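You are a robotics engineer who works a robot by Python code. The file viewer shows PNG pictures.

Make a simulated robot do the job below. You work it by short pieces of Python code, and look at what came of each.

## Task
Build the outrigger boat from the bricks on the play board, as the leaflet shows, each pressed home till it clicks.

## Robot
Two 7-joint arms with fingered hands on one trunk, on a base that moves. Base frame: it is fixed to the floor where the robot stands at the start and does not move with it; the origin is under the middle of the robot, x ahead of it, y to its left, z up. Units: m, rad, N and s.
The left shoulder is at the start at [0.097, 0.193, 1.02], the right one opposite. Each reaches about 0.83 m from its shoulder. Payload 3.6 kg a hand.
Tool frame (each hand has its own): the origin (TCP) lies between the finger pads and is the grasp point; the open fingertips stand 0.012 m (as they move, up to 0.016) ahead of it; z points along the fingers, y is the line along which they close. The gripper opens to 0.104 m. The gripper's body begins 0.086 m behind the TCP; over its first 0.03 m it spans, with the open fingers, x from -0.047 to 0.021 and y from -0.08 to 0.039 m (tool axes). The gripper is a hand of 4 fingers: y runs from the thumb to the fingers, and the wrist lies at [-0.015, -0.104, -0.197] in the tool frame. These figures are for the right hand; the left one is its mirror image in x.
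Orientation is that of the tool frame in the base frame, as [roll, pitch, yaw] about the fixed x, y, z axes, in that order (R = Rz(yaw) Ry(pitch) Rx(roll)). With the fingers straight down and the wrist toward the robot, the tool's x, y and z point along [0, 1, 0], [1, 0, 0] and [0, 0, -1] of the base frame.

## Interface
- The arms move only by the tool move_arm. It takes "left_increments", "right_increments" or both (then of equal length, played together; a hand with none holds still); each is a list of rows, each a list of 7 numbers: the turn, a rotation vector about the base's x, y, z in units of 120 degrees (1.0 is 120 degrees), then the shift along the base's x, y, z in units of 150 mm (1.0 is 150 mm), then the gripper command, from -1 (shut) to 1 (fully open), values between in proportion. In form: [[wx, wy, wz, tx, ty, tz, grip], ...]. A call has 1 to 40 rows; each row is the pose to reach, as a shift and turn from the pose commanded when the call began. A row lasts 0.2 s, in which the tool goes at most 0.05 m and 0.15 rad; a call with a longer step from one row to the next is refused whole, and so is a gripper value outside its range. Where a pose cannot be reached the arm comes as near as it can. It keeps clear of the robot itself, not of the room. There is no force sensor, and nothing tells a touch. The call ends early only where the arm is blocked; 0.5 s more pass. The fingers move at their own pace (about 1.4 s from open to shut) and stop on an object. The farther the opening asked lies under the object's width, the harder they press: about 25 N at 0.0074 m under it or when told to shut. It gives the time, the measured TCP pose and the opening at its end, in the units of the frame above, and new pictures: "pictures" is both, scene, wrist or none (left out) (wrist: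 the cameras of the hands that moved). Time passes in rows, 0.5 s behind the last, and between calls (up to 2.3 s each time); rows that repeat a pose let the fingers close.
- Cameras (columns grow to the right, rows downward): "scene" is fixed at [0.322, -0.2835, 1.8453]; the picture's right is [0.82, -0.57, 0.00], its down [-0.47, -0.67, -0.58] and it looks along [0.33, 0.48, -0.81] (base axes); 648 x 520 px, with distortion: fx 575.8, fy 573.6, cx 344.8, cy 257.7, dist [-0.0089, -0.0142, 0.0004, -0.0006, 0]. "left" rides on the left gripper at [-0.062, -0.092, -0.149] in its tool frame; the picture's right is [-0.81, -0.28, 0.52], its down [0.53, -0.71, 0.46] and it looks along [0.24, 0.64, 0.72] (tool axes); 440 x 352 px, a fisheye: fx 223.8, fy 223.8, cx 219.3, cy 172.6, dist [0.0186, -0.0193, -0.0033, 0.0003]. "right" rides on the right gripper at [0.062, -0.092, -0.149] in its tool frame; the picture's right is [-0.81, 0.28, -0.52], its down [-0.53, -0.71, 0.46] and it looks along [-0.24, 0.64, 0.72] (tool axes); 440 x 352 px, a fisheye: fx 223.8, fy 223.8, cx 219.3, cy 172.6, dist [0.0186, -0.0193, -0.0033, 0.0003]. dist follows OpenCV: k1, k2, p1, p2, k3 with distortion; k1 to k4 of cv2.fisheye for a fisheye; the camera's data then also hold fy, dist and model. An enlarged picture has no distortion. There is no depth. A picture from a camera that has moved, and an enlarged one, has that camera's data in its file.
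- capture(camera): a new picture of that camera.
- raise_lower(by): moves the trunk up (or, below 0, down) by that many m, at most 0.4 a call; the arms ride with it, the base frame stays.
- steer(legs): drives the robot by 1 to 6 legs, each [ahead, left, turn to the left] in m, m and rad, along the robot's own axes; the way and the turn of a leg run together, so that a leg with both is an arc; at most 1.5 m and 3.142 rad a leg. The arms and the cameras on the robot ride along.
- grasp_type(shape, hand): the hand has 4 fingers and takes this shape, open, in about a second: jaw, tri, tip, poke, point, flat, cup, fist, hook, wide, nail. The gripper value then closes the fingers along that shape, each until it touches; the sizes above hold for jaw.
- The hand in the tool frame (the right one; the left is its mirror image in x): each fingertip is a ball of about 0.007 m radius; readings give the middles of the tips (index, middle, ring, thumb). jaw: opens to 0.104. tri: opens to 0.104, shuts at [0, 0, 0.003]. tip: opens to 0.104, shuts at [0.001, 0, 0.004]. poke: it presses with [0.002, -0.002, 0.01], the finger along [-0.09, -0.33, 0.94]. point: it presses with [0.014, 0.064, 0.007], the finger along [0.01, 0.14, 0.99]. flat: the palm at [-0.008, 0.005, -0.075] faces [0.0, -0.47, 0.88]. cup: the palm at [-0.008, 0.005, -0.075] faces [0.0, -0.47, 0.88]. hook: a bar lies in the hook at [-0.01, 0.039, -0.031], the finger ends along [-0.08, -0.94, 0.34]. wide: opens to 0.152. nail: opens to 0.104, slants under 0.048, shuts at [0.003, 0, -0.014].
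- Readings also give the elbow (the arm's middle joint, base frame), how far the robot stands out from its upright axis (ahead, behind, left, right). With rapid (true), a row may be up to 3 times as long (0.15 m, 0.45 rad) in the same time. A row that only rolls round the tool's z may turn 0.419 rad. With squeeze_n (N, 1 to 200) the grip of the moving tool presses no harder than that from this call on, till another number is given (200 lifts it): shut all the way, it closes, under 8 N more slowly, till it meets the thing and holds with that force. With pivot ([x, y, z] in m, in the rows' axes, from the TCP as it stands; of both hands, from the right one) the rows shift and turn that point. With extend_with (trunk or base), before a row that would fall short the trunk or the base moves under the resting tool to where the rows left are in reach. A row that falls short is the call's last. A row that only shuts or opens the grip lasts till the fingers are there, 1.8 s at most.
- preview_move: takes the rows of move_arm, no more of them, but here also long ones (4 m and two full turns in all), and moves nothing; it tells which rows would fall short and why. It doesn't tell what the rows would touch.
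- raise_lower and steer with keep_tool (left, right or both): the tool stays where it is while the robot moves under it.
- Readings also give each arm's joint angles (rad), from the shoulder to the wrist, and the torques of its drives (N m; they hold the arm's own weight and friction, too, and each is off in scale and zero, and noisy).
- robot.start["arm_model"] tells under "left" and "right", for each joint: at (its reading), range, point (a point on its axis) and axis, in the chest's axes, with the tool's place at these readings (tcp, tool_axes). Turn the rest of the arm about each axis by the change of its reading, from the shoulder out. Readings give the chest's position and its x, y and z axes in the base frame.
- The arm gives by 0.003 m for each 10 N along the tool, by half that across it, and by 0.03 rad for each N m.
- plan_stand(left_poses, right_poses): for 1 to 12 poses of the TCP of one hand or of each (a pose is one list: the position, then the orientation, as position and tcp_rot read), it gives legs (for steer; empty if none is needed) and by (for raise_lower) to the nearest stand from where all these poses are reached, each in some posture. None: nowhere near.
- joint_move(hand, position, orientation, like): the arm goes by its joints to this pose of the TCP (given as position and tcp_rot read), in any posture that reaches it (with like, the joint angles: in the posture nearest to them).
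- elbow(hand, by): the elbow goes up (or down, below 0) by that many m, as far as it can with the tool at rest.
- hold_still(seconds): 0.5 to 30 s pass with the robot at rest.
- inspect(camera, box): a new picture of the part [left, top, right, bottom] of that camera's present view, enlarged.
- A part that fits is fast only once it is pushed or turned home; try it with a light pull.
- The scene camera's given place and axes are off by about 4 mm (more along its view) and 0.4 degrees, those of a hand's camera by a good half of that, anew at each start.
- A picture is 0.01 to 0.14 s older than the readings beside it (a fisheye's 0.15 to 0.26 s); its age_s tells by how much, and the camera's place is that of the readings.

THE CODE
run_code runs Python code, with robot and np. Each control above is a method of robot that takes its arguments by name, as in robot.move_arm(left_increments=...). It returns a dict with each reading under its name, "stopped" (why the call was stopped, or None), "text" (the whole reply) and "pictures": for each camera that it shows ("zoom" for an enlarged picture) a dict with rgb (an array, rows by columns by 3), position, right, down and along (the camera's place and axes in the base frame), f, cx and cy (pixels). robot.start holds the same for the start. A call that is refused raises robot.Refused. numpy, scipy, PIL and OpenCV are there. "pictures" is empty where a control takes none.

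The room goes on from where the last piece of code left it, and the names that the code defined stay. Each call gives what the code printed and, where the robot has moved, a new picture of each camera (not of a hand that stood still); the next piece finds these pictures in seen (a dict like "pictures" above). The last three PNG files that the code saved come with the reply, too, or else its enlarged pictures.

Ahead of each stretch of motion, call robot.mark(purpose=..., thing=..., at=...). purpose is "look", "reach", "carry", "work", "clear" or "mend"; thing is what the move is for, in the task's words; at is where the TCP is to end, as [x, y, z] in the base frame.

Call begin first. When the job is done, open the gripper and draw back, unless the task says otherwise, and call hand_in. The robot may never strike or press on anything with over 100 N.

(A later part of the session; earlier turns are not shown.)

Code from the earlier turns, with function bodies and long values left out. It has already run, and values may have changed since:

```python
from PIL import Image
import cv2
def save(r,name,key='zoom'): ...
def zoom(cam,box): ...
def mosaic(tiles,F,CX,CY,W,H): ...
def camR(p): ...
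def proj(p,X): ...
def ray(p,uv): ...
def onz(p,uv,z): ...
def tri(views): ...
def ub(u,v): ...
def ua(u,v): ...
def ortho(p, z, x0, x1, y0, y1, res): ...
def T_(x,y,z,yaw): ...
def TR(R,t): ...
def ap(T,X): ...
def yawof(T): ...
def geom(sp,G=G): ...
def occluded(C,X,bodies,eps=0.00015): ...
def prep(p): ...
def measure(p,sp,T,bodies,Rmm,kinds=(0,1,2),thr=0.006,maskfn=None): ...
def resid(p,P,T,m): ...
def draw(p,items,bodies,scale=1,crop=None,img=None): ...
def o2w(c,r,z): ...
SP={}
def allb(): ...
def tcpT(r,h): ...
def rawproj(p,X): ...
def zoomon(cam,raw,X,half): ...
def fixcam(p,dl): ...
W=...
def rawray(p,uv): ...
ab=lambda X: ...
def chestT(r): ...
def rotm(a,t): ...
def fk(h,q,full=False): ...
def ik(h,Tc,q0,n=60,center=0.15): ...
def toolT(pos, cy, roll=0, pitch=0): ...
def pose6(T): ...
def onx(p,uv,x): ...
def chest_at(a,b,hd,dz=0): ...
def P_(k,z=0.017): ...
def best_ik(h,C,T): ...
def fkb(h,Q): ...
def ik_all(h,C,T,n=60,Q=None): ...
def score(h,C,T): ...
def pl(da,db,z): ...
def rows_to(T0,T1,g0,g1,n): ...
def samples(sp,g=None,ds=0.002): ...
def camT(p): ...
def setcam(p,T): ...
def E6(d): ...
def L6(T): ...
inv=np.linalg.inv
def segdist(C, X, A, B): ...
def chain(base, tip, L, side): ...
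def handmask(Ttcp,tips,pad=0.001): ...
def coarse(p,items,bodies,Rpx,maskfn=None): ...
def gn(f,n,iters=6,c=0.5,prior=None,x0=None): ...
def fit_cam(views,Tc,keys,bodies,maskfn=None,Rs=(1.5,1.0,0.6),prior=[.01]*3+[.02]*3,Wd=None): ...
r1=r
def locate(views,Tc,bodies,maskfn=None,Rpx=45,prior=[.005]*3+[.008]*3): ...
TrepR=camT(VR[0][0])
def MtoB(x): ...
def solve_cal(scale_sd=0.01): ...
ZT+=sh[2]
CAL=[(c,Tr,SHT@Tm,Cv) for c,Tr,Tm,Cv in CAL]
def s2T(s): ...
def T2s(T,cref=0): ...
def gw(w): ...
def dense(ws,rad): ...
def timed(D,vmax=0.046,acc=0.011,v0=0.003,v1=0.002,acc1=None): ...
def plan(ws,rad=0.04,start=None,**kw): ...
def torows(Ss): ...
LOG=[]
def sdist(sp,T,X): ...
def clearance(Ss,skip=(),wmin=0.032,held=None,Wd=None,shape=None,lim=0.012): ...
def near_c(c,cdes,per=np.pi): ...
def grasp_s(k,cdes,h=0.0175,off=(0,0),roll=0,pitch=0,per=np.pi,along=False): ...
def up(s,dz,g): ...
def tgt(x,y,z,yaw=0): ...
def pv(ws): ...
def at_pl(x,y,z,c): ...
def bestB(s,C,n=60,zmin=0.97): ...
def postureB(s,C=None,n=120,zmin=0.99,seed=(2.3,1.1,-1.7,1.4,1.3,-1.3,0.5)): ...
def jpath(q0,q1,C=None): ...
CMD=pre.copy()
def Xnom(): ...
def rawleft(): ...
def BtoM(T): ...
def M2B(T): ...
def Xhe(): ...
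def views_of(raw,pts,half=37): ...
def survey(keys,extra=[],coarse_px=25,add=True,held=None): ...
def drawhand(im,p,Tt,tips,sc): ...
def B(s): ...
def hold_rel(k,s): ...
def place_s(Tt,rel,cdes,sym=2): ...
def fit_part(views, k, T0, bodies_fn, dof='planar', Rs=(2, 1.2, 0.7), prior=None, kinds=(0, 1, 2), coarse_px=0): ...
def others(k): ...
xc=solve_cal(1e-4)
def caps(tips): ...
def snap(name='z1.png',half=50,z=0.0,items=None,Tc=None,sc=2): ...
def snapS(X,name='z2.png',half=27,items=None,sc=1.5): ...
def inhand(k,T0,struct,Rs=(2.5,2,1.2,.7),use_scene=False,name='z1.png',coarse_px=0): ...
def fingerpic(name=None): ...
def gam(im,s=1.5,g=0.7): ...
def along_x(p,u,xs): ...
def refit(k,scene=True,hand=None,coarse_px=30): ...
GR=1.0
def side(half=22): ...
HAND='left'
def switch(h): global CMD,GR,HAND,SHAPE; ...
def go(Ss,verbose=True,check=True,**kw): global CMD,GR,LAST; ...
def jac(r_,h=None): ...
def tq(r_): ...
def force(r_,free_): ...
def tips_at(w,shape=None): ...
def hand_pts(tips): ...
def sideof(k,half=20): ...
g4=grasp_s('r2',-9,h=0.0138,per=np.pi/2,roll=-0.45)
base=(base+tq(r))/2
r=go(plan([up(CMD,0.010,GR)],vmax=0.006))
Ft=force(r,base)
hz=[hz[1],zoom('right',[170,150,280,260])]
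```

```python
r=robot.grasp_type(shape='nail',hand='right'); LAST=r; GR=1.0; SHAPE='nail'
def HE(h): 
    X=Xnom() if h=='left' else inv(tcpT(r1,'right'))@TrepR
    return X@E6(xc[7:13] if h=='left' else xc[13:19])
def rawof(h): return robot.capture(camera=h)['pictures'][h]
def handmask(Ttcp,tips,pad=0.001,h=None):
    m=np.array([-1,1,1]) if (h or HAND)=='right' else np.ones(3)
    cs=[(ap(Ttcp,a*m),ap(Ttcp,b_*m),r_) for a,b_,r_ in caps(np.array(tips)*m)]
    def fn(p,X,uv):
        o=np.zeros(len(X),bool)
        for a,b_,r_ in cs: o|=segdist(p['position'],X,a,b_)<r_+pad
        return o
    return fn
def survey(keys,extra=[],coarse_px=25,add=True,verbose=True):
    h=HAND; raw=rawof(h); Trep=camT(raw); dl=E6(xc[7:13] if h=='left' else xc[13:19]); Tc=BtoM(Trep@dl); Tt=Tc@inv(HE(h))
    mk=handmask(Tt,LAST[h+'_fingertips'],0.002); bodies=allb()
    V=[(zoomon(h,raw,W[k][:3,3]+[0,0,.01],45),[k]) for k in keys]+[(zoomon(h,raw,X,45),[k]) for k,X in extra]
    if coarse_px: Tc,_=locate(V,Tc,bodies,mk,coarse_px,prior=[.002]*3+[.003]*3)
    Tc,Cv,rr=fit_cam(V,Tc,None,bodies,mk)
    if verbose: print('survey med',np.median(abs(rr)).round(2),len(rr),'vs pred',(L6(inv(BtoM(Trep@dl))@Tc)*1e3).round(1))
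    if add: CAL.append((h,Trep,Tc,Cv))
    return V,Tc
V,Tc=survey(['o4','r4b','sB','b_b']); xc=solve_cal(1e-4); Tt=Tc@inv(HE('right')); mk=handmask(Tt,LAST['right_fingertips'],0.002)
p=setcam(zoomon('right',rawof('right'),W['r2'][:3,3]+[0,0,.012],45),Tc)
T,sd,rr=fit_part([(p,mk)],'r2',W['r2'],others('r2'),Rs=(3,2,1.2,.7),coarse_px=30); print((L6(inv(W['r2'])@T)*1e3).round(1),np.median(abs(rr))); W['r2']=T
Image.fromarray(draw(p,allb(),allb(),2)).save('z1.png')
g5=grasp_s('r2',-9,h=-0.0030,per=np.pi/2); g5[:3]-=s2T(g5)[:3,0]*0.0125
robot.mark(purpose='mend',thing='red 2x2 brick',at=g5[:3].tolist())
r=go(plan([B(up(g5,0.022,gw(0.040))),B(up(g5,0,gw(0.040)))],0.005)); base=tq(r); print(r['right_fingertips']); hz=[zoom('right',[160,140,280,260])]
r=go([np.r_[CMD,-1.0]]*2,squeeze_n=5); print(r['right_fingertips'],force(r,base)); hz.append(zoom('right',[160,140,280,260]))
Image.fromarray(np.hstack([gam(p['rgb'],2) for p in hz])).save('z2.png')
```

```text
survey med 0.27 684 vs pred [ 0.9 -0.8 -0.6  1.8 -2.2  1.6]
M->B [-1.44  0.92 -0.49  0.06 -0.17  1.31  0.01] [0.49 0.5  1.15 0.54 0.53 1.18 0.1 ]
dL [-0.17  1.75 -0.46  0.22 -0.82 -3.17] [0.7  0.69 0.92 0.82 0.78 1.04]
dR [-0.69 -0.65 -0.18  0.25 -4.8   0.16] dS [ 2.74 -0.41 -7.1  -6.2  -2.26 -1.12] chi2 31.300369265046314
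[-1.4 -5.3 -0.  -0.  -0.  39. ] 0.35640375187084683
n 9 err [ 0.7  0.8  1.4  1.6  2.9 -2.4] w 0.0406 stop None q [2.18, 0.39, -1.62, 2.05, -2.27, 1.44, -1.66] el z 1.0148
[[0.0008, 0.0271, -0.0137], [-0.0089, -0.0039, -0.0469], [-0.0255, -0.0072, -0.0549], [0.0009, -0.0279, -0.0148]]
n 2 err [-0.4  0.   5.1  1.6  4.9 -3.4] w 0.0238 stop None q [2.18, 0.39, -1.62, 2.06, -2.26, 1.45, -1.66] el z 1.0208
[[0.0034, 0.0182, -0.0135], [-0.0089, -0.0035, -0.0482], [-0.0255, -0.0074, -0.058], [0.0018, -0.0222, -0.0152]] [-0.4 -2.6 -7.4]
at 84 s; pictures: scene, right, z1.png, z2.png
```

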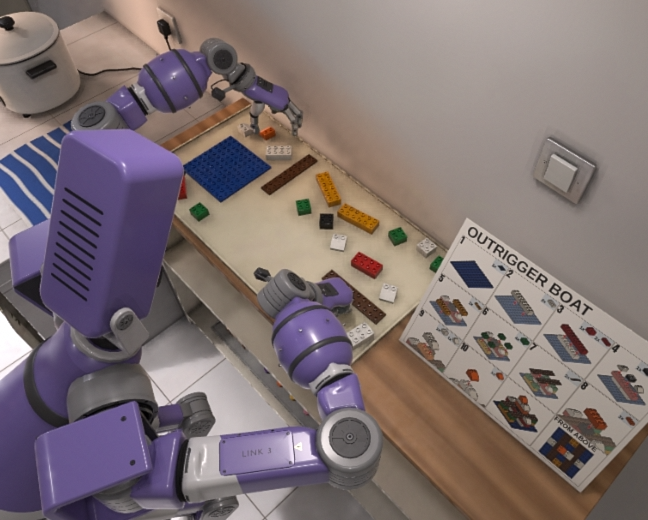

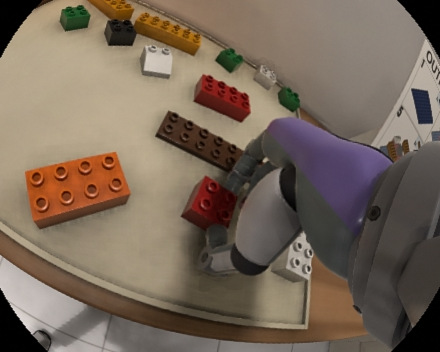

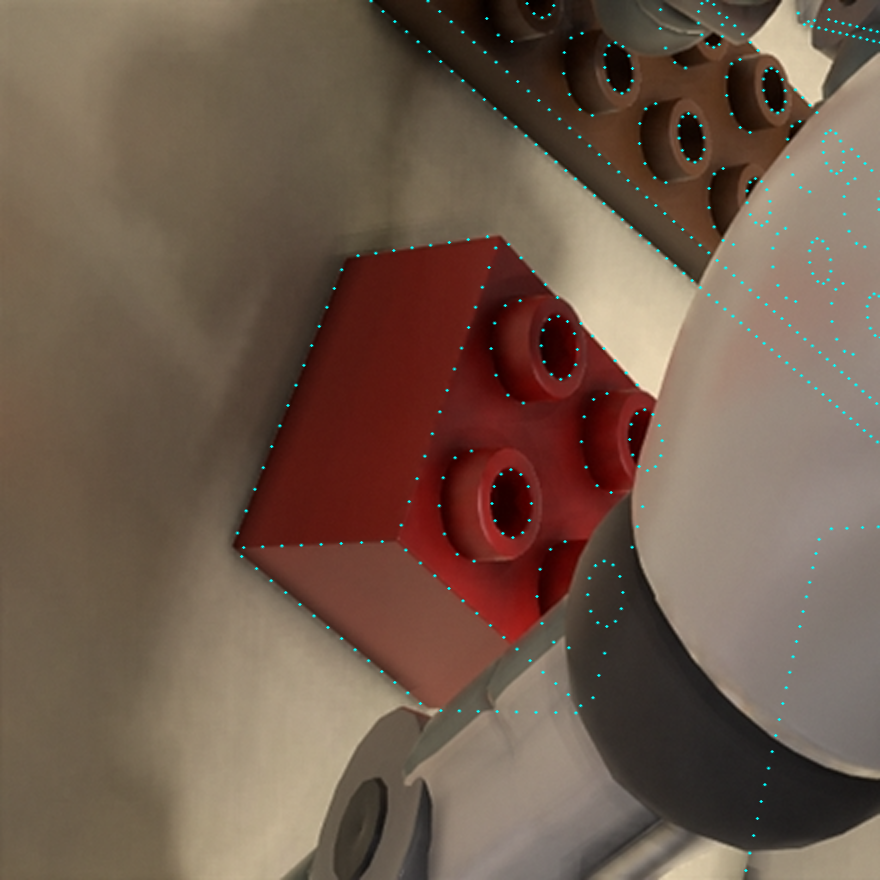

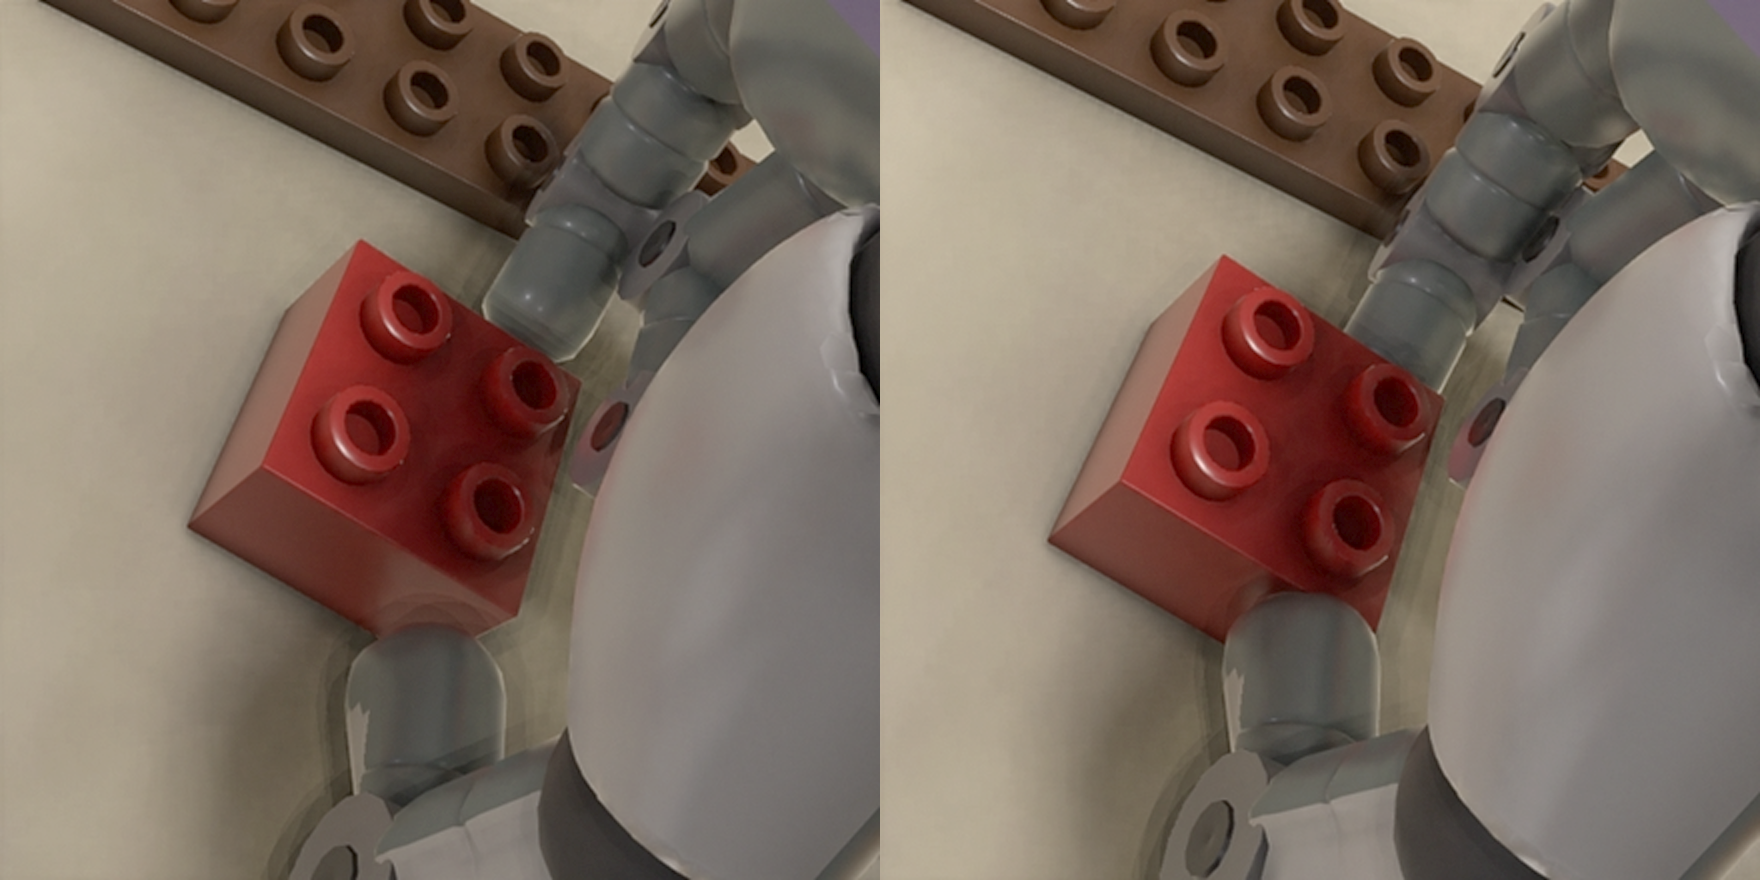

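```python
from PIL import Image
X=W['r2'][:3,3]+[0,0,0.012]
rr=rawof('right'); rl=rawof('left'); rs=robot.capture(camera='scene')['pictures']['scene']
p1=zoomon('right',rr,X,55); p2=zoomon('scene',rs,X,40)
Image.fromarray(p1['rgb']).save('z1.png'); Image.fromarray(p2['rgb']).save('z2.png'); Image.fromarray(rl['rgb']).save('z3.png')
for i,(c,e,r,*h) in enumerate(LOG):
    h=h[0] if h else 'left'
    ft=np.array(r[h+'_fingertips'])*1e3
    print(i,h[0],r[h+'_shape'],'zc %.1f'%((c[2]-ZT)*1e3),'roll %.2f'%c[4],'e',(e[:3]*1e3).round(1),(e[3:]*1e3).round(0),'w %.1f'%(r[h+'_width']*1e3),'I',ft[0].round(1),'M',ft[1].round(1),'T',ft[3].round(1))
```

```text
0 l tri zc 47.5 roll 0.00 e [0.1 0.2 0. ] [ 2.  2. -1.] w 43.0 I [-8.  26.4  3.6] M [ 8.4 26.7  3.4] T [ -1.  -28.1   3.7]
1 l tri zc 17.3 roll -0.00 e [ 1.1 -1.  -0.5] [-2.  2. -0.] w 44.0 I [-8.2 29.5  4.4] M [ 8.7 28.3  3.5] T [  0.1 -29.    2.8]
2 l tri zc 17.3 roll -0.00 e [ 0.5 -0.3  4.2] [ 2. -2. -1.] w 21.2 I [-8.4 16.9  5.5] M [ 8.3 16.1  3.8] T [ -0.1 -23.6   2.8]
3 l tri zc 32.5 roll -0.00 e [-0.7  0.6 -0.9] [ 1. -1. -3.] w 0.0 I [-7.7  3.3  4. ] M [8.4 0.  3.5] T [ 0.4 -1.3  1.5]
4 l tri zc 14.5 roll 0.00 e [ 0.2 -0.   0.7] [ 2.  5. -1.] w 41.7 I [-8.7 29.8  4. ] M [ 8.2 28.7  3.9] T [  1.2 -28.7   3.4]
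5 l tri zc 14.5 roll 0.00 e [1.  0.5 1.8] [ 1.  1. -3.] w 18.3 I [-10.   15.1   5.8] M [ 8.6 16.   5.7] T [ -0.1 -23.4   4. ]
6 l tri zc 14.5 roll 0.00 e [0.2 1.3 2.8] [ 1.  3. -3.] w 18.5 I [-10.2  15.7   4.4] M [ 7.9 15.6  4. ] T [ -0.1 -21.2   2.8]
7 l tri zc 14.5 roll 0.00 e [ 0.4  0.7 -0.7] [ 1.  3. -0.] w 28.6 I [-9.7 21.1  3.7] M [ 8.6 21.   4.2] T [  0.2 -23.9   4. ]
8 l tri zc 14.5 roll 0.00 e [ 0.7 -0.4  1.6] [ 1.  2. -1.] w 25.5 I [-7.8 18.6  4.2] M [ 9.3 18.5  4.3] T [ -1.  -18.8   3.3]
9 l tri zc 29.5 roll 0.00 e [ 0.6  0.9 -1.4] [2. 5. 2.] w 24.4 I [-9.1 19.6  3.4] M [ 9.3 18.5  4.3] T [  0.2 -19.3   2.8]
10 l tri zc 12.2 roll 0.00 e [0.4 0.8 0.8] [1. 3. 1.] w 39.1 I [-8.6 25.9  3.7] M [ 7.6 27.   3.9] T [  0.5 -28.    2.5]
11 l tri zc 12.2 roll 0.00 e [-0.2  1.6  2.4] [ 2.  3. -1.] w 28.1 I [-7.8 20.2  3.2] M [ 8.8 19.9  3.4] T [ -0.2 -19.3   1.2]
12 l tri zc 22.2 roll 0.00 e [-0.5 -1.1  0.4] [2. 3. 1.] w 27.4 I [-8.3 21.3  3.3] M [ 9.  21.2  4.2] T [  0.1 -22.4   1.8]
13 l tri zc 44.2 roll 0.00 e [-0.  -0.5 -1.1] [-2.  3.  2.] w 42.9 I [-9.2 29.5  4. ] M [ 8.9 30.4  3.7] T [  0.3 -30.5   3. ]
14 l nail zc 44.2 roll 0.00 e [ 0.1 -0.8 -0.7] [-2.  3.  2.] w 41.9 I [ -0.8  27.5 -13.8] M [  9.3  -4.2 -46.6] T [ -0.8 -29.6 -15.4]
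15 l nail zc 0.2 roll 0.00 e [-0.5 -0.2  0.1] [-2.  5.  2.] w 41.5 I [ -0.8  27.5 -13.8] M [  9.3  -4.2 -46.6] T [ -0.8 -29.6 -15.4]
16 l nail zc 0.2 roll 0.00 e [ 0.1 -0.2  1.9] [-2.  2.  1.] w 24.9 I [ -3.5  17.9 -12.6] M [  9.3  -2.8 -47.9] T [ -1.8 -21.5 -15.5]
17 l nail zc 0.2 roll 0.00 e [ 0.8  1.1 -0. ] [-2.  5.  2.] w 36.5 I [ -2.2  26.8 -14.3] M [  9.3  -2.8 -47.9] T [ -2.  -26.6 -14.4]
18 l nail zc 0.2 roll 0.00 e [-0.7  0.2  1.9] [-2.  3.  2.] w 25.5 I [ -1.8  19.8 -13.2] M [  9.3  -2.8 -47.9] T [ -2.3 -23.2 -13.2]
19 l nail zc 3.2 roll 0.00 e [-1.  -1.3  1.6] [-3.  2. -0.] w 25.7 I [ -1.6  19.3 -13.7] M [  8.7  -3.8 -50. ] T [ -2.7 -22.2 -13.8]
20 l nail zc -1.3 roll 0.00 e [0.3 0.7 0.5] [-1.  2.  2.] w 35.3 I [ -2.4  25.5 -14.1] M [  8.4  -4.5 -46.4] T [ -1.5 -25.5 -14.6]
21 l nail zc -1.3 roll 0.00 e [ 0.6 -0.5  3.9] [-2. -0. -3.] w 23.0 I [ -3.   15.7 -14.8] M [  7.9  -3.8 -49.6] T [ -2.1 -21.2 -15.3]
22 l nail zc 4.7 roll 0.00 e [1.1 0.9 4. ] [-0. -4.  1.] w 14.1 I [ -4.7   6.  -20.7] M [  8.7  -3.2 -52.9] T [ -4.2  -5.8 -20.3]
23 l nail zc 45.0 roll 0.00 e [ 0.8  0.7 -0.2] [-1.  1. -0.] w 57.8 I [ 0.3 35.9 -6.3] M [  9.   -4.2 -47.1] T [  0.2 -36.   -7.1]
24 l tri zc 12.2 roll 0.00 e [ 0.8 -0.2 -0.3] [ 6. -0. -3.] w 73.9 I [-8.  43.9  4.4] M [ 9.  43.8  3.7] T [  0.4 -45.1   2.8]
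25 l tri zc 12.2 roll 0.00 e [ 0.6 -0.3  2.6] [-3. -0. -5.] w 57.4 I [-9.  36.8  4.3] M [ 8.6 36.4  3.7] T [  0.3 -34.7   3.6]
26 l tri zc 12.2 roll 0.00 e [-0.2  0.4  0.4] [-4. -2. -2.] w 69.5 I [-9.5 41.6  4.1] M [ 9.  41.5  4.4] T [  0.2 -42.5   3.3]
27 l tri zc 12.2 roll 0.00 e [ 1.1 -0.1  2.8] [-3. -2. -6.] w 54.8 I [-9.3 33.1  4.2] M [ 9.  33.1  5.5] T [  0.4 -37.4   3.4]
28 l tri zc 17.2 roll 0.00 e [ 0.3 -1.5  0.8] [-0. -2. -6.] w 55.4 I [-9.5 25.8  4.3] M [ 9.3 31.5  4.8] T [ -0.4 -44.7   3.6]
29 l tri zc 17.2 roll 0.00 e [ 0.5 -1.4 -0.1] [-4. -2. -1.] w 90.3 I [-9.5 50.7  4. ] M [ 8.9 50.6  4.3] T [  1.5 -52.4   3.5]
30 l tri zc 12.5 roll 0.00 e [ 1.  -0.9  0.9] [-0. -3. -5.] w 72.9 I [-9.1 42.9  4. ] M [ 8.8 41.6  4.3] T [ -1.  -44.2   3. ]
31 l tri zc 12.5 roll 0.00 e [ 2.4 -1.2  3.2] [ 1.  1. -6.] w 57.9 I [-9.  37.2  4.3] M [ 9.  36.7  4.5] T [ -0.4 -35.    3. ]
32 l tri zc 12.5 roll 0.00 e [0.2 0.4 0.1] [-0.  1. -5.] w 58.9 I [-9.4 35.5  4.5] M [ 9.  36.7  4.5] T [  0.3 -37.3   2.8]
33 l tri zc 12.5 roll 0.00 e [-0.4  0.8 -1.7] [-0.  1. -5.] w 61.8 I [-9.  38.1  3.8] M [ 8.9 37.6  3.2] T [  0.1 -38.8   3.2]
34 l tri zc 18.5 roll 0.00 e [-0.4  0.3 -0. ] [-0.  1. -5.] w 62.0 I [-9.  38.1  3.8] M [ 8.9 37.6  3.2] T [  0.1 -38.8   3.2]
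35 l tri zc 18.5 roll 0.00 e [ 0.4 -0.5  1.7] [-0.  2. -7.] w 56.6 I [-8.9 35.8  4.2] M [ 9.6 36.4  3.4] T [  0.2 -34.8   3.3]
36 l tri zc 13.5 roll 0.00 e [-0.3 -0.2  2.6] [-0.  2. -5.] w 56.6 I [-8.3 35.8  4.2] M [ 9.6 36.4  3.4] T [  0.2 -34.8   3.3]
37 l tri zc 16.5 roll 0.00 e [-0.3  1.9  2.6] [-0.  2. -1.] w 56.3 I [-9.1 35.   3.7] M [ 7.6 36.1  3.5] T [  1.2 -35.6   2.8]
38 l tri zc 86.5 roll 0.00 e [-0.3  0.4  1.4] [-0.  2.  0.] w 77.0 I [-8.6 45.2  3.7] M [ 7.9 44.4  4. ] T [  0.2 -46.    2.6]
39 r jaw zc 13.0 roll 0.00 e [ 0.4 -0.4  0.4] [ 2. -1.  2.] w 43.4 I [ 6.6 29.4  4. ] M [-11.   29.1   4.6] T [ -0.5 -29.    2.8]
40 r jaw zc 13.0 roll 0.00 e [0.6 0.1 1.9] [ 4. -0. -3.] w 24.9 I [ 6.3 19.9  3.5] M [-10.9  19.8   4.7] T [  0.3 -19.4   3. ]
41 r jaw zc 13.3 roll -0.45 e [0.6 0.8 1.3] [ 3.  4. -2.] w 39.7 I [ 6.9 28.9  4.1] M [-10.7  29.8   4.7] T [ -0.3 -29.5   3.2]
42 r jaw zc 13.3 roll -0.45 e [0.8 0.4 1.5] [-1.  4. -2.] w 25.5 I [ 6.  19.8  3.9] M [-11.1  21.1   3.4] T [  0.7 -19.4   3. ]
43 r jaw zc 23.3 roll -0.45 e [-0.2  0.5  2. ] [3. 5. 2.] w 24.9 I [ 6.  19.8  3.9] M [-10.7  19.1   4.1] T [  0.9 -19.4   3.1]
44 r nail zc -3.5 roll 0.00 e [0.7 0.8 1.4] [ 2.  3. -2.] w 40.6 I [  0.8  27.1 -13.7] M [ -8.9  -3.9 -46.9] T [  0.9 -27.9 -14.8]
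45 r nail zc -3.5 roll 0.00 e [-0.4  0.   5.1] [ 2.  5. -3.] w 23.8 I [  3.4  18.2 -13.5] M [ -8.9  -3.5 -48.2] T [  1.8 -22.2 -15.2]
at 84 s; pictures: z1.png, z2.png, z3.png
```

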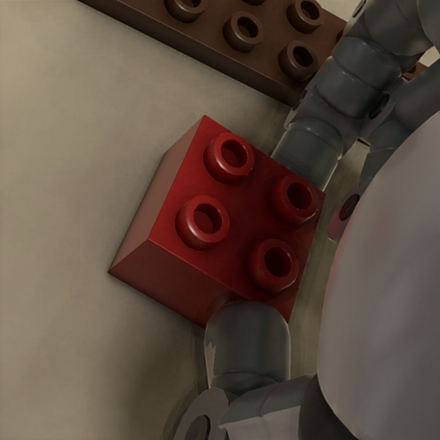

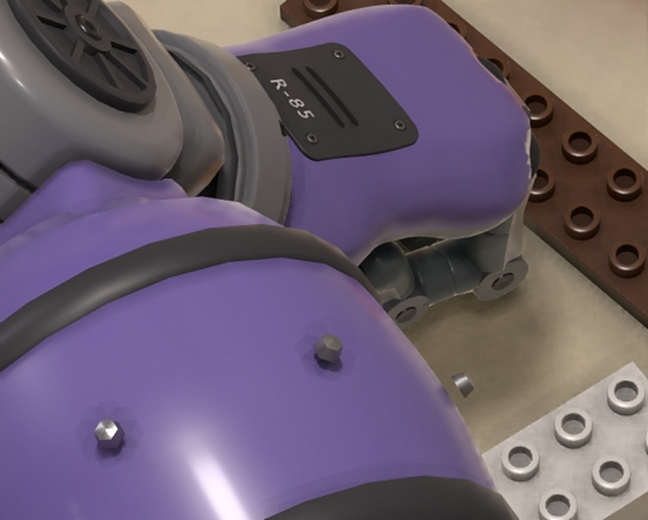

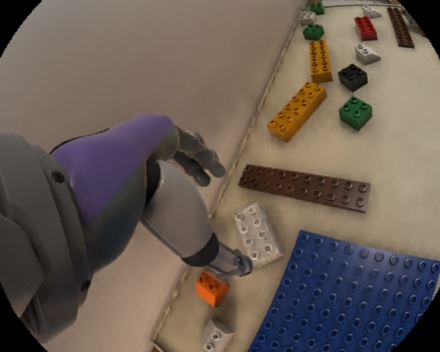

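```python
H0=HAND
base={'left':None}
def Fw(r,h,r0):
    global HAND
    HAND=h
    Jv,Jw,T_c=jac(r); dt=np.array(r[h+'_joint torques'])-np.array(r0[h+'_joint torques']); sd=np.array([.4,.4,.25,.15,.07,.08,.05])
    F=np.linalg.lstsq(Jv.T/sd[:,None],-dt/sd,rcond=None)[0]
    HAND=H0
    return F,dt,(dt+Jv.T@F)
for i,(c,e,r,*h) in enumerate(LOG):
    h=h[0] if h else 'left'
    b=1 if i<24 else (24 if i<39 else (39 if i<41 else (41 if i<44 else 44)))
    F,dt,res=Fw(r,h,LOG[b][2])
    print(i,r[h+'_shape'],'t %.1f'%r['clock'],'z %.1f'%((c[2]+e[2]-ZT)*1e3),'ez %.1f'%(e[2]*1e3),'w %.1f'%(r[h+'_width']*1e3),'F',F.round(1),'tq',np.round(r[h+'_joint torques'],2).tolist())
p=zoomon('right',rr,ap(tcpT(LAST,'right'),[0.002,-0.018,-0.015]),37)
Image.fromarray(p['rgb']).resize((880,880),Image.LANCZOS).save('z1.png')
```

```text
0 tri t 13.5 z 47.5 ez 0.0 w 43.0 F [-0.2  0.2  0.5] tq [12.54, -3.13, 6.54, -0.69, -0.55, 0.03, 0.06]
1 tri t 14.6 z 16.8 ez -0.5 w 44.0 F [0. 0. 0.] tq [12.89, -2.8, 6.4, -0.56, -0.66, -0.04, 0.08]
2 tri t 15.9 z 21.5 ez 4.2 w 21.2 F [-0.3  2.1  7.4] tq [9.24, -3.24, 5.04, 0.14, 0.51, 0.27, -0.01]
3 tri t 18.4 z 31.6 ez -0.9 w 0.0 F [1.4 0.  1.1] tq [10.06, -3.13, 6.71, -0.66, -0.44, -0.3, -0.02]
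4 tri t 21.3 z 15.1 ez 0.7 w 41.7 F [-0.2  0.2  0.2] tq [12.52, -3.1, 6.82, -0.76, -0.55, 0.04, 0.03]
5 tri t 22.4 z 16.2 ez 1.8 w 18.3 F [0.9 2.3 6.8] tq [9.1, -3.18, 4.66, 0.44, 0.53, 0.02, -0.07]
6 tri t 23.3 z 17.2 ez 2.8 w 18.5 F [-0.   2.1  6.9] tq [9.11, -3.13, 4.89, 0.28, 0.43, 0.17, -0.04]
7 tri t 24.1 z 13.7 ez -0.7 w 28.6 F [-0.8 -0.   1.6] tq [11.5, -3.39, 6.57, -0.81, -0.53, 0.07, 0.07]
8 tri t 25.2 z 16.0 ez 1.6 w 25.5 F [-0.   2.1  5.7] tq [9.71, -2.99, 5.58, 0.06, 0.38, 0.21, -0.01]
9 tri t 26.3 z 28.0 ez -1.4 w 24.4 F [-0.2  0.6 -0.3] tq [12.34, -3.64, 7.1, -0.6, -0.57, 0.06, 0.06]
10 tri t 28.0 z 12.9 ez 0.8 w 39.1 F [0.1 0.  0.4] tq [12.14, -2.13, 6.89, -0.74, -0.5, -0.04, 0.1]
11 tri t 29.7 z 14.5 ez 2.4 w 28.1 F [0.2 1.4 5.3] tq [10.08, -3.08, 5.3, -0.2, 0.23, 0.03, 0.03]
12 tri t 30.8 z 22.5 ez 0.4 w 27.4 F [-0.3  0.8  4.3] tq [10.49, -3.05, 5.59, -0.38, -0.05, 0.09, -0.02]
13 tri t 31.9 z 43.0 ez -1.1 w 42.9 F [ 0.4  0.5 -1. ] tq [12.82, -3.98, 7.2, -0.85, -0.54, -0.05, 0.01]
14 nail t 34.4 z 43.4 ez -0.7 w 41.9 F [-0.2  0.3  0.5] tq [12.2, -3.7, 6.65, -0.72, -0.55, 0.03, 0.0]
15 nail t 35.7 z 0.2 ez 0.1 w 41.5 F [-0.6 -0.1  0.9] tq [12.01, -2.51, 6.79, -0.8, -0.58, 0.09, 0.06]
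16 nail t 37.0 z 2.0 ez 1.9 w 24.9 F [-1.6 -0.4  5.5] tq [10.07, -1.39, 5.36, -0.49, -0.31, 0.23, 0.07]
17 nail t 37.9 z 0.1 ez -0.0 w 36.5 F [0.2 0.3 0.1] tq [12.4, -2.51, 6.82, -0.56, -0.54, -0.01, 0.05]
18 nail t 38.8 z 2.0 ez 1.9 w 25.5 F [-0.5  0.3  2.7] tq [11.23, -1.73, 6.09, -0.25, -0.37, 0.12, 0.09]
19 nail t 39.7 z 4.7 ez 1.6 w 25.7 F [ 0.1 -1.2  4.2] tq [10.71, -1.36, 5.36, -1.01, -0.34, -0.16, 0.0]
20 nail t 43.0 z -0.9 ez 0.5 w 35.3 F [-0.3  0.3  1.6] tq [11.87, -2.63, 6.51, -0.68, -0.37, 0.08, 0.03]
21 nail t 44.1 z 2.5 ez 3.9 w 23.0 F [-0.2  0.5  8.5] tq [8.72, -1.83, 4.4, -0.35, 0.38, 0.07, -0.01]
22 nail t 45.0 z 8.6 ez 4.0 w 14.1 F [2.2 1.5 9.6] tq [7.51, -1.77, 3.54, 0.31, 0.82, -0.32, -0.1]
23 nail t 46.3 z 44.8 ez -0.2 w 57.8 F [-0.7  0.   0.8] tq [11.78, -3.99, 6.85, -0.97, -0.56, 0.04, 0.11]
24 tri t 51.0 z 11.8 ez -0.3 w 73.9 F [0. 0. 0.] tq [9.56, -2.16, 6.66, -0.62, 0.37, 0.49, 0.0]
25 tri t 52.9 z 14.7 ez 2.6 w 57.4 F [ 1.6 -0.4  4.2] tq [7.7, -1.71, 4.65, -0.53, -0.01, -0.21, 0.01]
26 tri t 53.7 z 12.5 ez 0.4 w 69.5 F [ 0.1  0.2 -1.1] tq [9.89, -2.19, 7.27, -0.44, 0.41, 0.56, 0.04]
27 tri t 54.8 z 14.9 ez 2.8 w 54.8 F [ 1.5 -0.5  4.7] tq [7.25, -1.25, 4.58, -0.43, -0.06, -0.21, -0.04]
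28 tri t 55.7 z 17.9 ez 0.8 w 55.4 F [ 1.4 -0.4  1.8] tq [8.93, -2.11, 5.59, -0.66, 0.16, 0.03, 0.02]
29 tri t 56.5 z 17.0 ez -0.1 w 90.3 F [-0.2  0.2 -0.7] tq [10.4, -2.9, 6.97, -0.49, 0.35, 0.55, 0.07]
30 tri t 58.3 z 13.3 ez 0.9 w 72.9 F [ 0.6  0.2 -1.3] tq [9.87, -1.77, 7.05, -0.52, 0.52, 0.48, 0.01]
31 tri t 59.6 z 15.6 ez 3.2 w 57.9 F [ 1.5 -0.3  3.4] tq [8.29, -1.44, 4.77, -0.54, 0.05, -0.06, 0.03]
32 tri t 60.3 z 12.5 ez 0.1 w 58.9 F [ 1.1 -0.2  2.3] tq [8.56, -1.11, 5.37, -0.45, 0.18, 0.14, -0.01]
33 tri t 61.0 z 10.7 ez -1.7 w 61.8 F [0.5 0.2 0.2] tq [9.28, -1.27, 6.4, -0.36, 0.42, 0.41, 0.01]
34 tri t 61.7 z 18.4 ez -0.0 w 62.0 F [ 1.4 -0.1 -1.9] tq [10.45, -1.48, 7.11, -0.35, 0.41, 0.37, 0.07]
35 tri t 63.1 z 20.1 ez 1.7 w 56.6 F [1.5 0.3 4.6] tq [7.72, -1.35, 4.52, -0.12, 0.04, -0.15, -0.02]
36 tri t 64.0 z 16.0 ez 2.6 w 56.6 F [ 2.9 -0.9  4.8] tq [7.03, -0.03, 4.11, -0.48, -0.15, -0.39, -0.05]
37 tri t 65.9 z 19.0 ez 2.6 w 56.3 F [ 1.5 -0.7  2.9] tq [8.22, -1.57, 5.09, -0.74, 0.01, -0.04, 0.03]
38 tri t 68.4 z 87.8 ez 1.4 w 77.0 F [ 0.3  1.  -0.6] tq [10.8, -3.16, 7.03, 0.24, 0.39, 0.42, 0.1]
39 jaw t 71.8 z 13.4 ez 0.4 w 43.4 F [0. 0. 0.] tq [12.81, 0.69, 7.83, 0.1, -0.8, -0.12, 0.1]
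40 jaw t 73.3 z 14.9 ez 1.9 w 24.9 F [1.  0.2 3.6] tq [11.41, 0.16, 6.65, 0.03, -0.15, -0.01, -0.01]
41 jaw t 76.4 z 14.6 ez 1.3 w 39.7 F [0. 0. 0.] tq [12.02, 1.93, 6.3, -0.92, -0.35, 0.35, 0.05]
42 jaw t 78.4 z 14.8 ez 1.5 w 25.5 F [ 0.9 -0.2  0.8] tq [11.33, 1.47, 6.14, -0.65, -0.11, 0.29, 0.06]
43 jaw t 79.4 z 25.3 ez 2.0 w 24.9 F [-1.1  0.9  2. ] tq [11.58, 1.93, 5.59, -1.38, -0.32, 0.38, 0.01]
44 nail t 82.6 z -2.1 ez 1.4 w 40.6 F [0. 0. 0.] tq [12.62, 0.24, 7.69, -0.18, -0.65, -0.1, 0.08]
45 nail t 83.9 z 1.6 ez 5.1 w 23.8 F [-2.6 -0.6  7.4] tq [10.61, 0.74, 5.16, -0.91, -0.4, -0.11, 0.02]
at 84 s; pictures: z1.png
```

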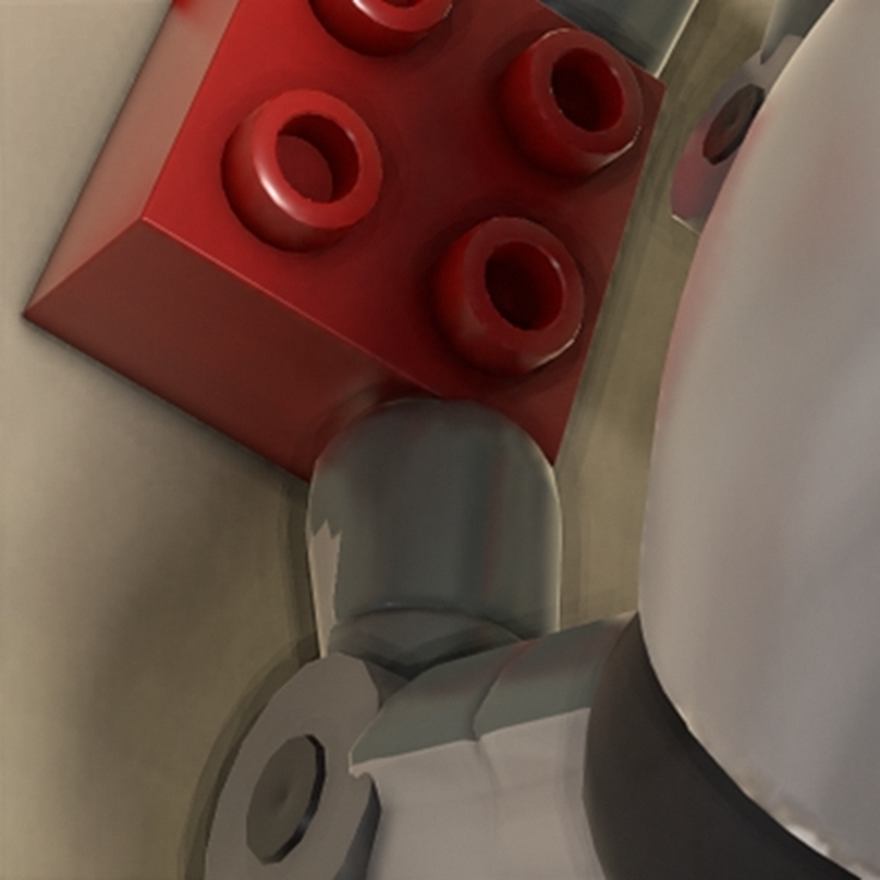

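```python
V,Tc=survey(['b_b'],extra=[('w4b',W['w4b'][:3,3])] if False else [],coarse_px=0,add=False)
Tt=Tc@inv(HE('right')); mk=handmask(Tt,LAST['right_fingertips'],0.002)
print('tool',T2s(Tt)-[0,0,ZT,0,0,0])
pz=setcam(zoomon('right',rr,W['r2'][:3,3]+[0,0,.01],40),Tc) if False else zoomon('right',rr,W['r2'][:3,3]+[0,0,.01],42)
# zoom pictures carry their own axes: keep the offset of the zoom to the raw camera
print(camT(pz)@inv(camT(rr)))
pc=setcam(pz,Tc)
T,sd,r_=fit_part([(pc,mk)],'r2',W['r2'],others('r2'),dof='free',Rs=(3,2,1.2,.7),coarse_px=30,kinds=(0,1))
print('free',(L6(inv(W['r2'])@T)*1e3).round(1),(sd*1e3).round(2),np.median(abs(r_)),len(r_),'z',T[2,3]-ZT)
print('tips in brick frame',(ap(inv(T)@Tt,np.array(LAST['right_fingertips']))*1e3).round(1))
im=draw(pc,[(SP['r2'],T)],[(SP['r2'],T)],2)
for X in LAST['right_fingertips']:
    Xw=ap(Tt,X); u=(proj(pc,Xw)[0]+.5)*2; rad=.007*pc['f']/np.linalg.norm(Xw-pc['position'])*2
    cv2.circle(im,(int(u[0]),int(u[1])),int(rad),(255,255,0),1)
Image.fromarray(gam(im) if False else im).save('z1.png')
```

```text
survey med 0.35 109 vs pred [  2.3   0.5   1.    1.6 -10.4  -2.4]
tool [ 0.63320968  0.21387342 -0.00088365  0.04353556  0.01034204  0.00172284]
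[[ 1.00000000e+00 -6.94762525e-17 -1.31318286e-18  0.00000000e+00]
 [ 2.39130422e-18  1.00000000e+00  2.15541950e-18  0.00000000e+00]
 [ 5.05168628e-17 -1.23583309e-16  1.00000000e+00  0.00000000e+00]
 [ 0.00000000e+00  0.00000000e+00  0.00000000e+00  1.00000000e+00]]
free [-2.2 -0.8  0.6  6.5 11.5 -6.7] [0.06 0.03 0.1  1.36 1.75 0.98] 0.08708598356838429 79 z 0.000647061987002373
tips in brick frame [[ 19.2  -9.3  12.3]
 [ -2.7 -22.   46.7]
 [ -6.4 -38.7  56.4]
 [-21.2 -11.4  13.6]]
at 84 s; pictures: z1.png
```

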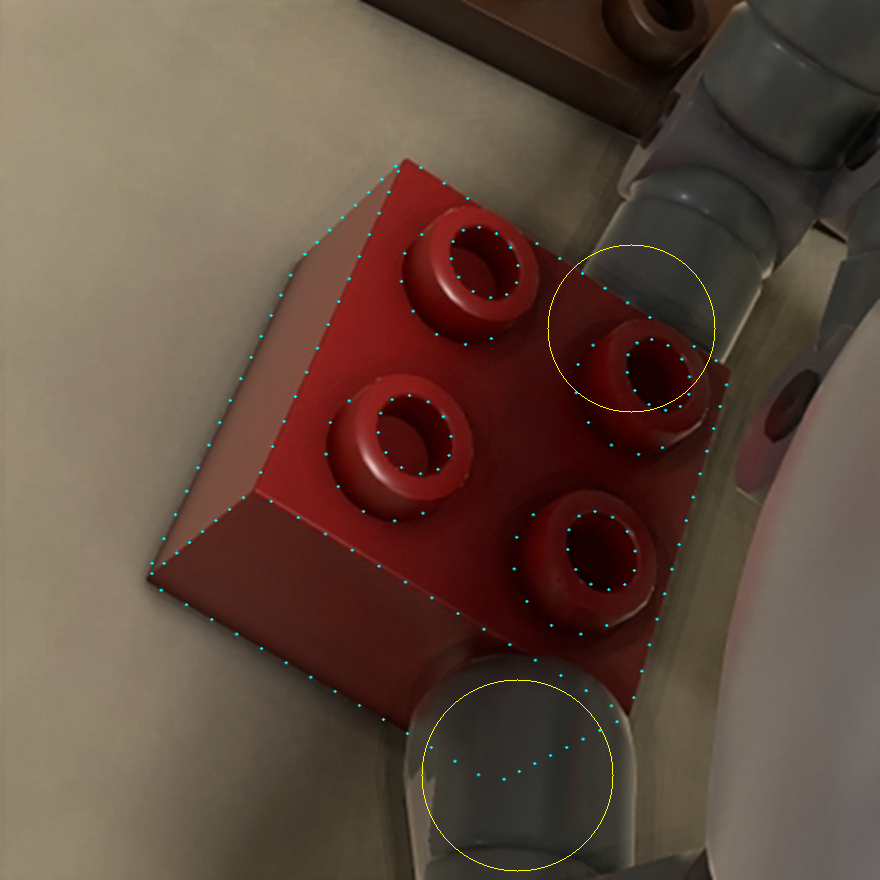

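```python
robot.mark(purpose='reach',thing='red 2x2 brick',at=[float(v) for v in CMD[:3]])
r=robot.hold_still(seconds=3.0); LAST=r
e=T2s(tcpT(r,HAND),CMD[3])-CMD; LOG.append((CMD.copy(),e,r,HAND))
print((e*1e3).round(1),r['right_width'],r['right_fingertips'],Fw(r,'right',LOG[44][2])[0].round(1),r['right_joint torques'])
print(r['text'][:300])
rr=rawof('right'); p=zoomon('right',rr,W['r2'][:3,3]+[0,0,.01],42); Image.fromarray(p['rgb']).resize((880,880),Image.LANCZOS).save('z1.png')
```

```text
[ 0.3  0.5  2.6  3.6  4.9 -2.4] 0.0228 [[0.0032, 0.0178, -0.013], [-0.0096, -0.0019, -0.0574], [-0.0255, -0.0047, -0.0643], [0.0026, -0.0213, -0.0146]] [-1.4  0.2  5. ] [11.04, 1.26, 5.93, -0.67, -0.42, 0.02, 0.06]
clock: 86.9
left_position: [0.7836, 0.6697, 0.8956]
left_tcp_rot: [-3.141, -0.002, 0.981]
left_width: 0.077
left_shape: tri
left_fingertips: [[-0.0086, 0.0452, 0.0037], [0.0079, 0.0444, 0.004], [0.0245, -0.007, -0.0551], [0.0002, -0.046, 0.0026]]
left_joint angles: [2.419, 1.377, -1.606, 1.194, 1.89
at 87 s; pictures: scene, z1.png
```

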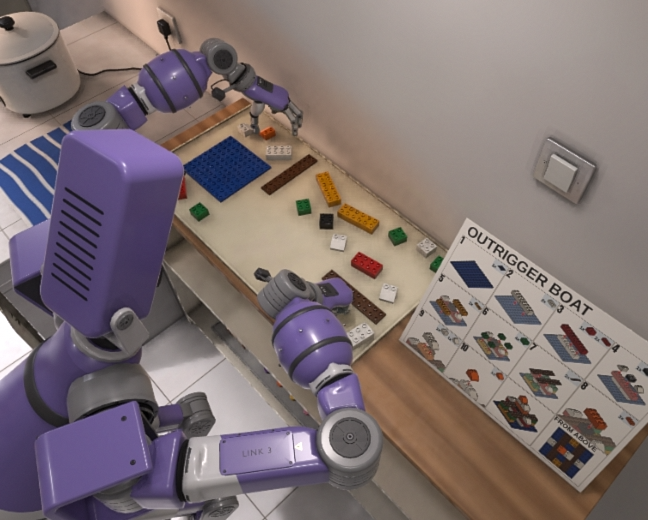

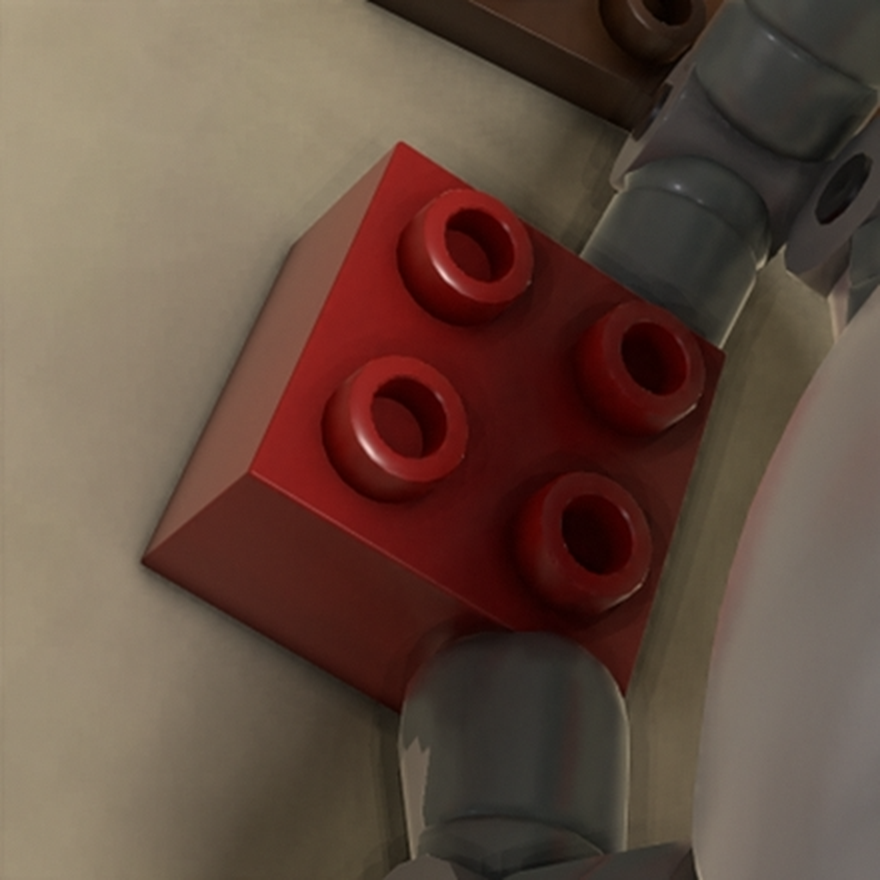

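```python
Told=T.copy(); Tc_old=Tc.copy()
V,Tc=survey(['b_b'],coarse_px=0,add=False)
Tt=Tc@inv(HE('right')); mk=handmask(Tt,LAST['right_fingertips'],0.002)
print('tool',T2s(Tt)-[0,0,ZT,0,0,0], 'cam move',((Tc[:3,3]-Tc_old[:3,3])*1e3).round(2))
pc=setcam(p,Tc)
T,sd,r_=fit_part([(pc,mk)],'r2',Told,others('r2'),dof='free',Rs=(3,2,1.2,.7),coarse_px=30,kinds=(0,1))
print('free',(L6(inv(Told)@T)*1e3).round(1),(sd*1e3).round(2),np.median(abs(r_)),len(r_),'z',T[2,3]-ZT)
print('tips in brick frame',(ap(inv(T)@Tt,np.array(LAST['right_fingertips']))*1e3).round(1))
print('brick in tool before/after',(inv(Tc_old@inv(HE('right')))@Told)[:3,3]*1e3,(inv(Tt)@T)[:3,3]*1e3)
rs=robot.capture(camera='scene')['pictures']['scene']
Image.fromarray(rr['rgb']).resize((1100,880),Image.LANCZOS).save('z1.png')
```

```text
survey med 0.1 112 vs pred [-0.7 -0.4 -1.1  1.3 -0.6 -0.8]
tool [ 0.63276277  0.21595124 -0.00200778  0.03846657  0.00570314 -0.00191063] cam move [-0.73  3.23 -1.73]
free [ 0.7  2.4 -0.4 -4.7 -5.2 -4.9] [0.06 0.03 0.09 1.36 1.7  0.99] 0.09779955899056797 79 z 0.0002647154453281342
tips in brick frame [[ 17.7  -9.8  10.9]
 [ -2.1 -23.1  55.1]
 [ -4.8 -39.   61.9]
 [-21.4 -11.   12.2]]
brick in tool before/after [12.89456984 -0.96109223 -1.39577493] [13.22927617  0.10729905 -2.19687903]
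at 87 s; pictures: z1.png
```

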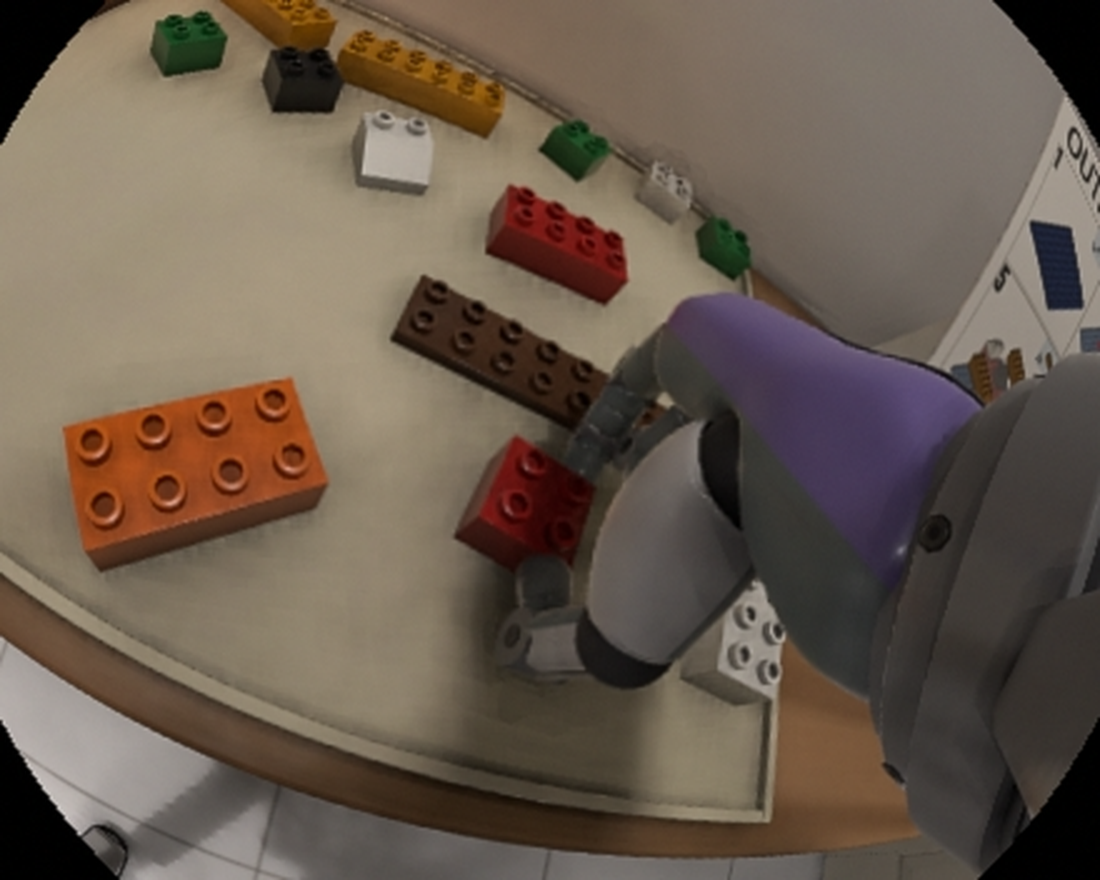

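```python
def state(k,refs,Tprev,b):
    global Tc,Tt,rr
    V,Tc=survey(refs,coarse_px=0,add=False,verbose=False)
    Tt=Tc@inv(HE(HAND)); mk=handmask(Tt,LAST[HAND+'_fingertips'],0.002)
    rr=rawof(HAND); p=zoomon(HAND,rr,Tprev[:3,3]+[0,0,.01],50); pc=setcam(p,Tc)
    T,sd,r_=fit_part([(pc,mk)],k,Tprev,others(k),dof='free',Rs=(3,2,1.2,.7),coarse_px=40,kinds=(0,1))
    print('tool z %.1f'%((Tt[2,3]-ZT)*1e3),'read z %.1f'%((LAST[HAND+'_position'][2]-ZT)*1e3),'brick z %.1f'%((T[2,3]-ZT)*1e3),'moved',(L6(inv(Tprev)@T)*1e3).round(1),'med %.2f'%np.median(abs(r_)),len(r_))
    print('tips in brick',(ap(inv(T)@Tt,np.array(LAST[HAND+'_fingertips']))*1e3).round(1).tolist(),'F',Fw(LAST,HAND,LOG[b][2])[0].round(1),'w',LAST[HAND+'_width'])
    Image.fromarray(draw(pc,[(SP[k],T)],[(SP[k],T)],2)).save('z1.png')
    return T
robot.mark(purpose='carry',thing='red 2x2 brick',at=[float(v) for v in CMD[:3]+[0,0,.007]])
s=up(CMD,0.007,-1)
r=go([s,s,s,s])
T2=state('r2',['b_b','o4'],T,44)
```

```text
n 4 err [-0.5  0.8 -0.3  1.6  2.9 -0.4] w 0.0217 stop None q [2.19, 0.39, -1.61, 2.06, -2.25, 1.45, -1.67] el z 1.0203
tool z 1.9 read z 3.2 brick z 3.2 moved [-0.1 -1.3  3.  -7.9  0.3  1.3] med 0.07 79
tips in brick [[17.6, -9.6, 11.8], [-2.4, -23.1, 55.8], [-5.1, -39.1, 62.5], [-21.5, -10.6, 13.0]] F [ 0.3 -0.1 -0.9] w 0.0217
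at 88 s; pictures: scene, right, z1.png
```

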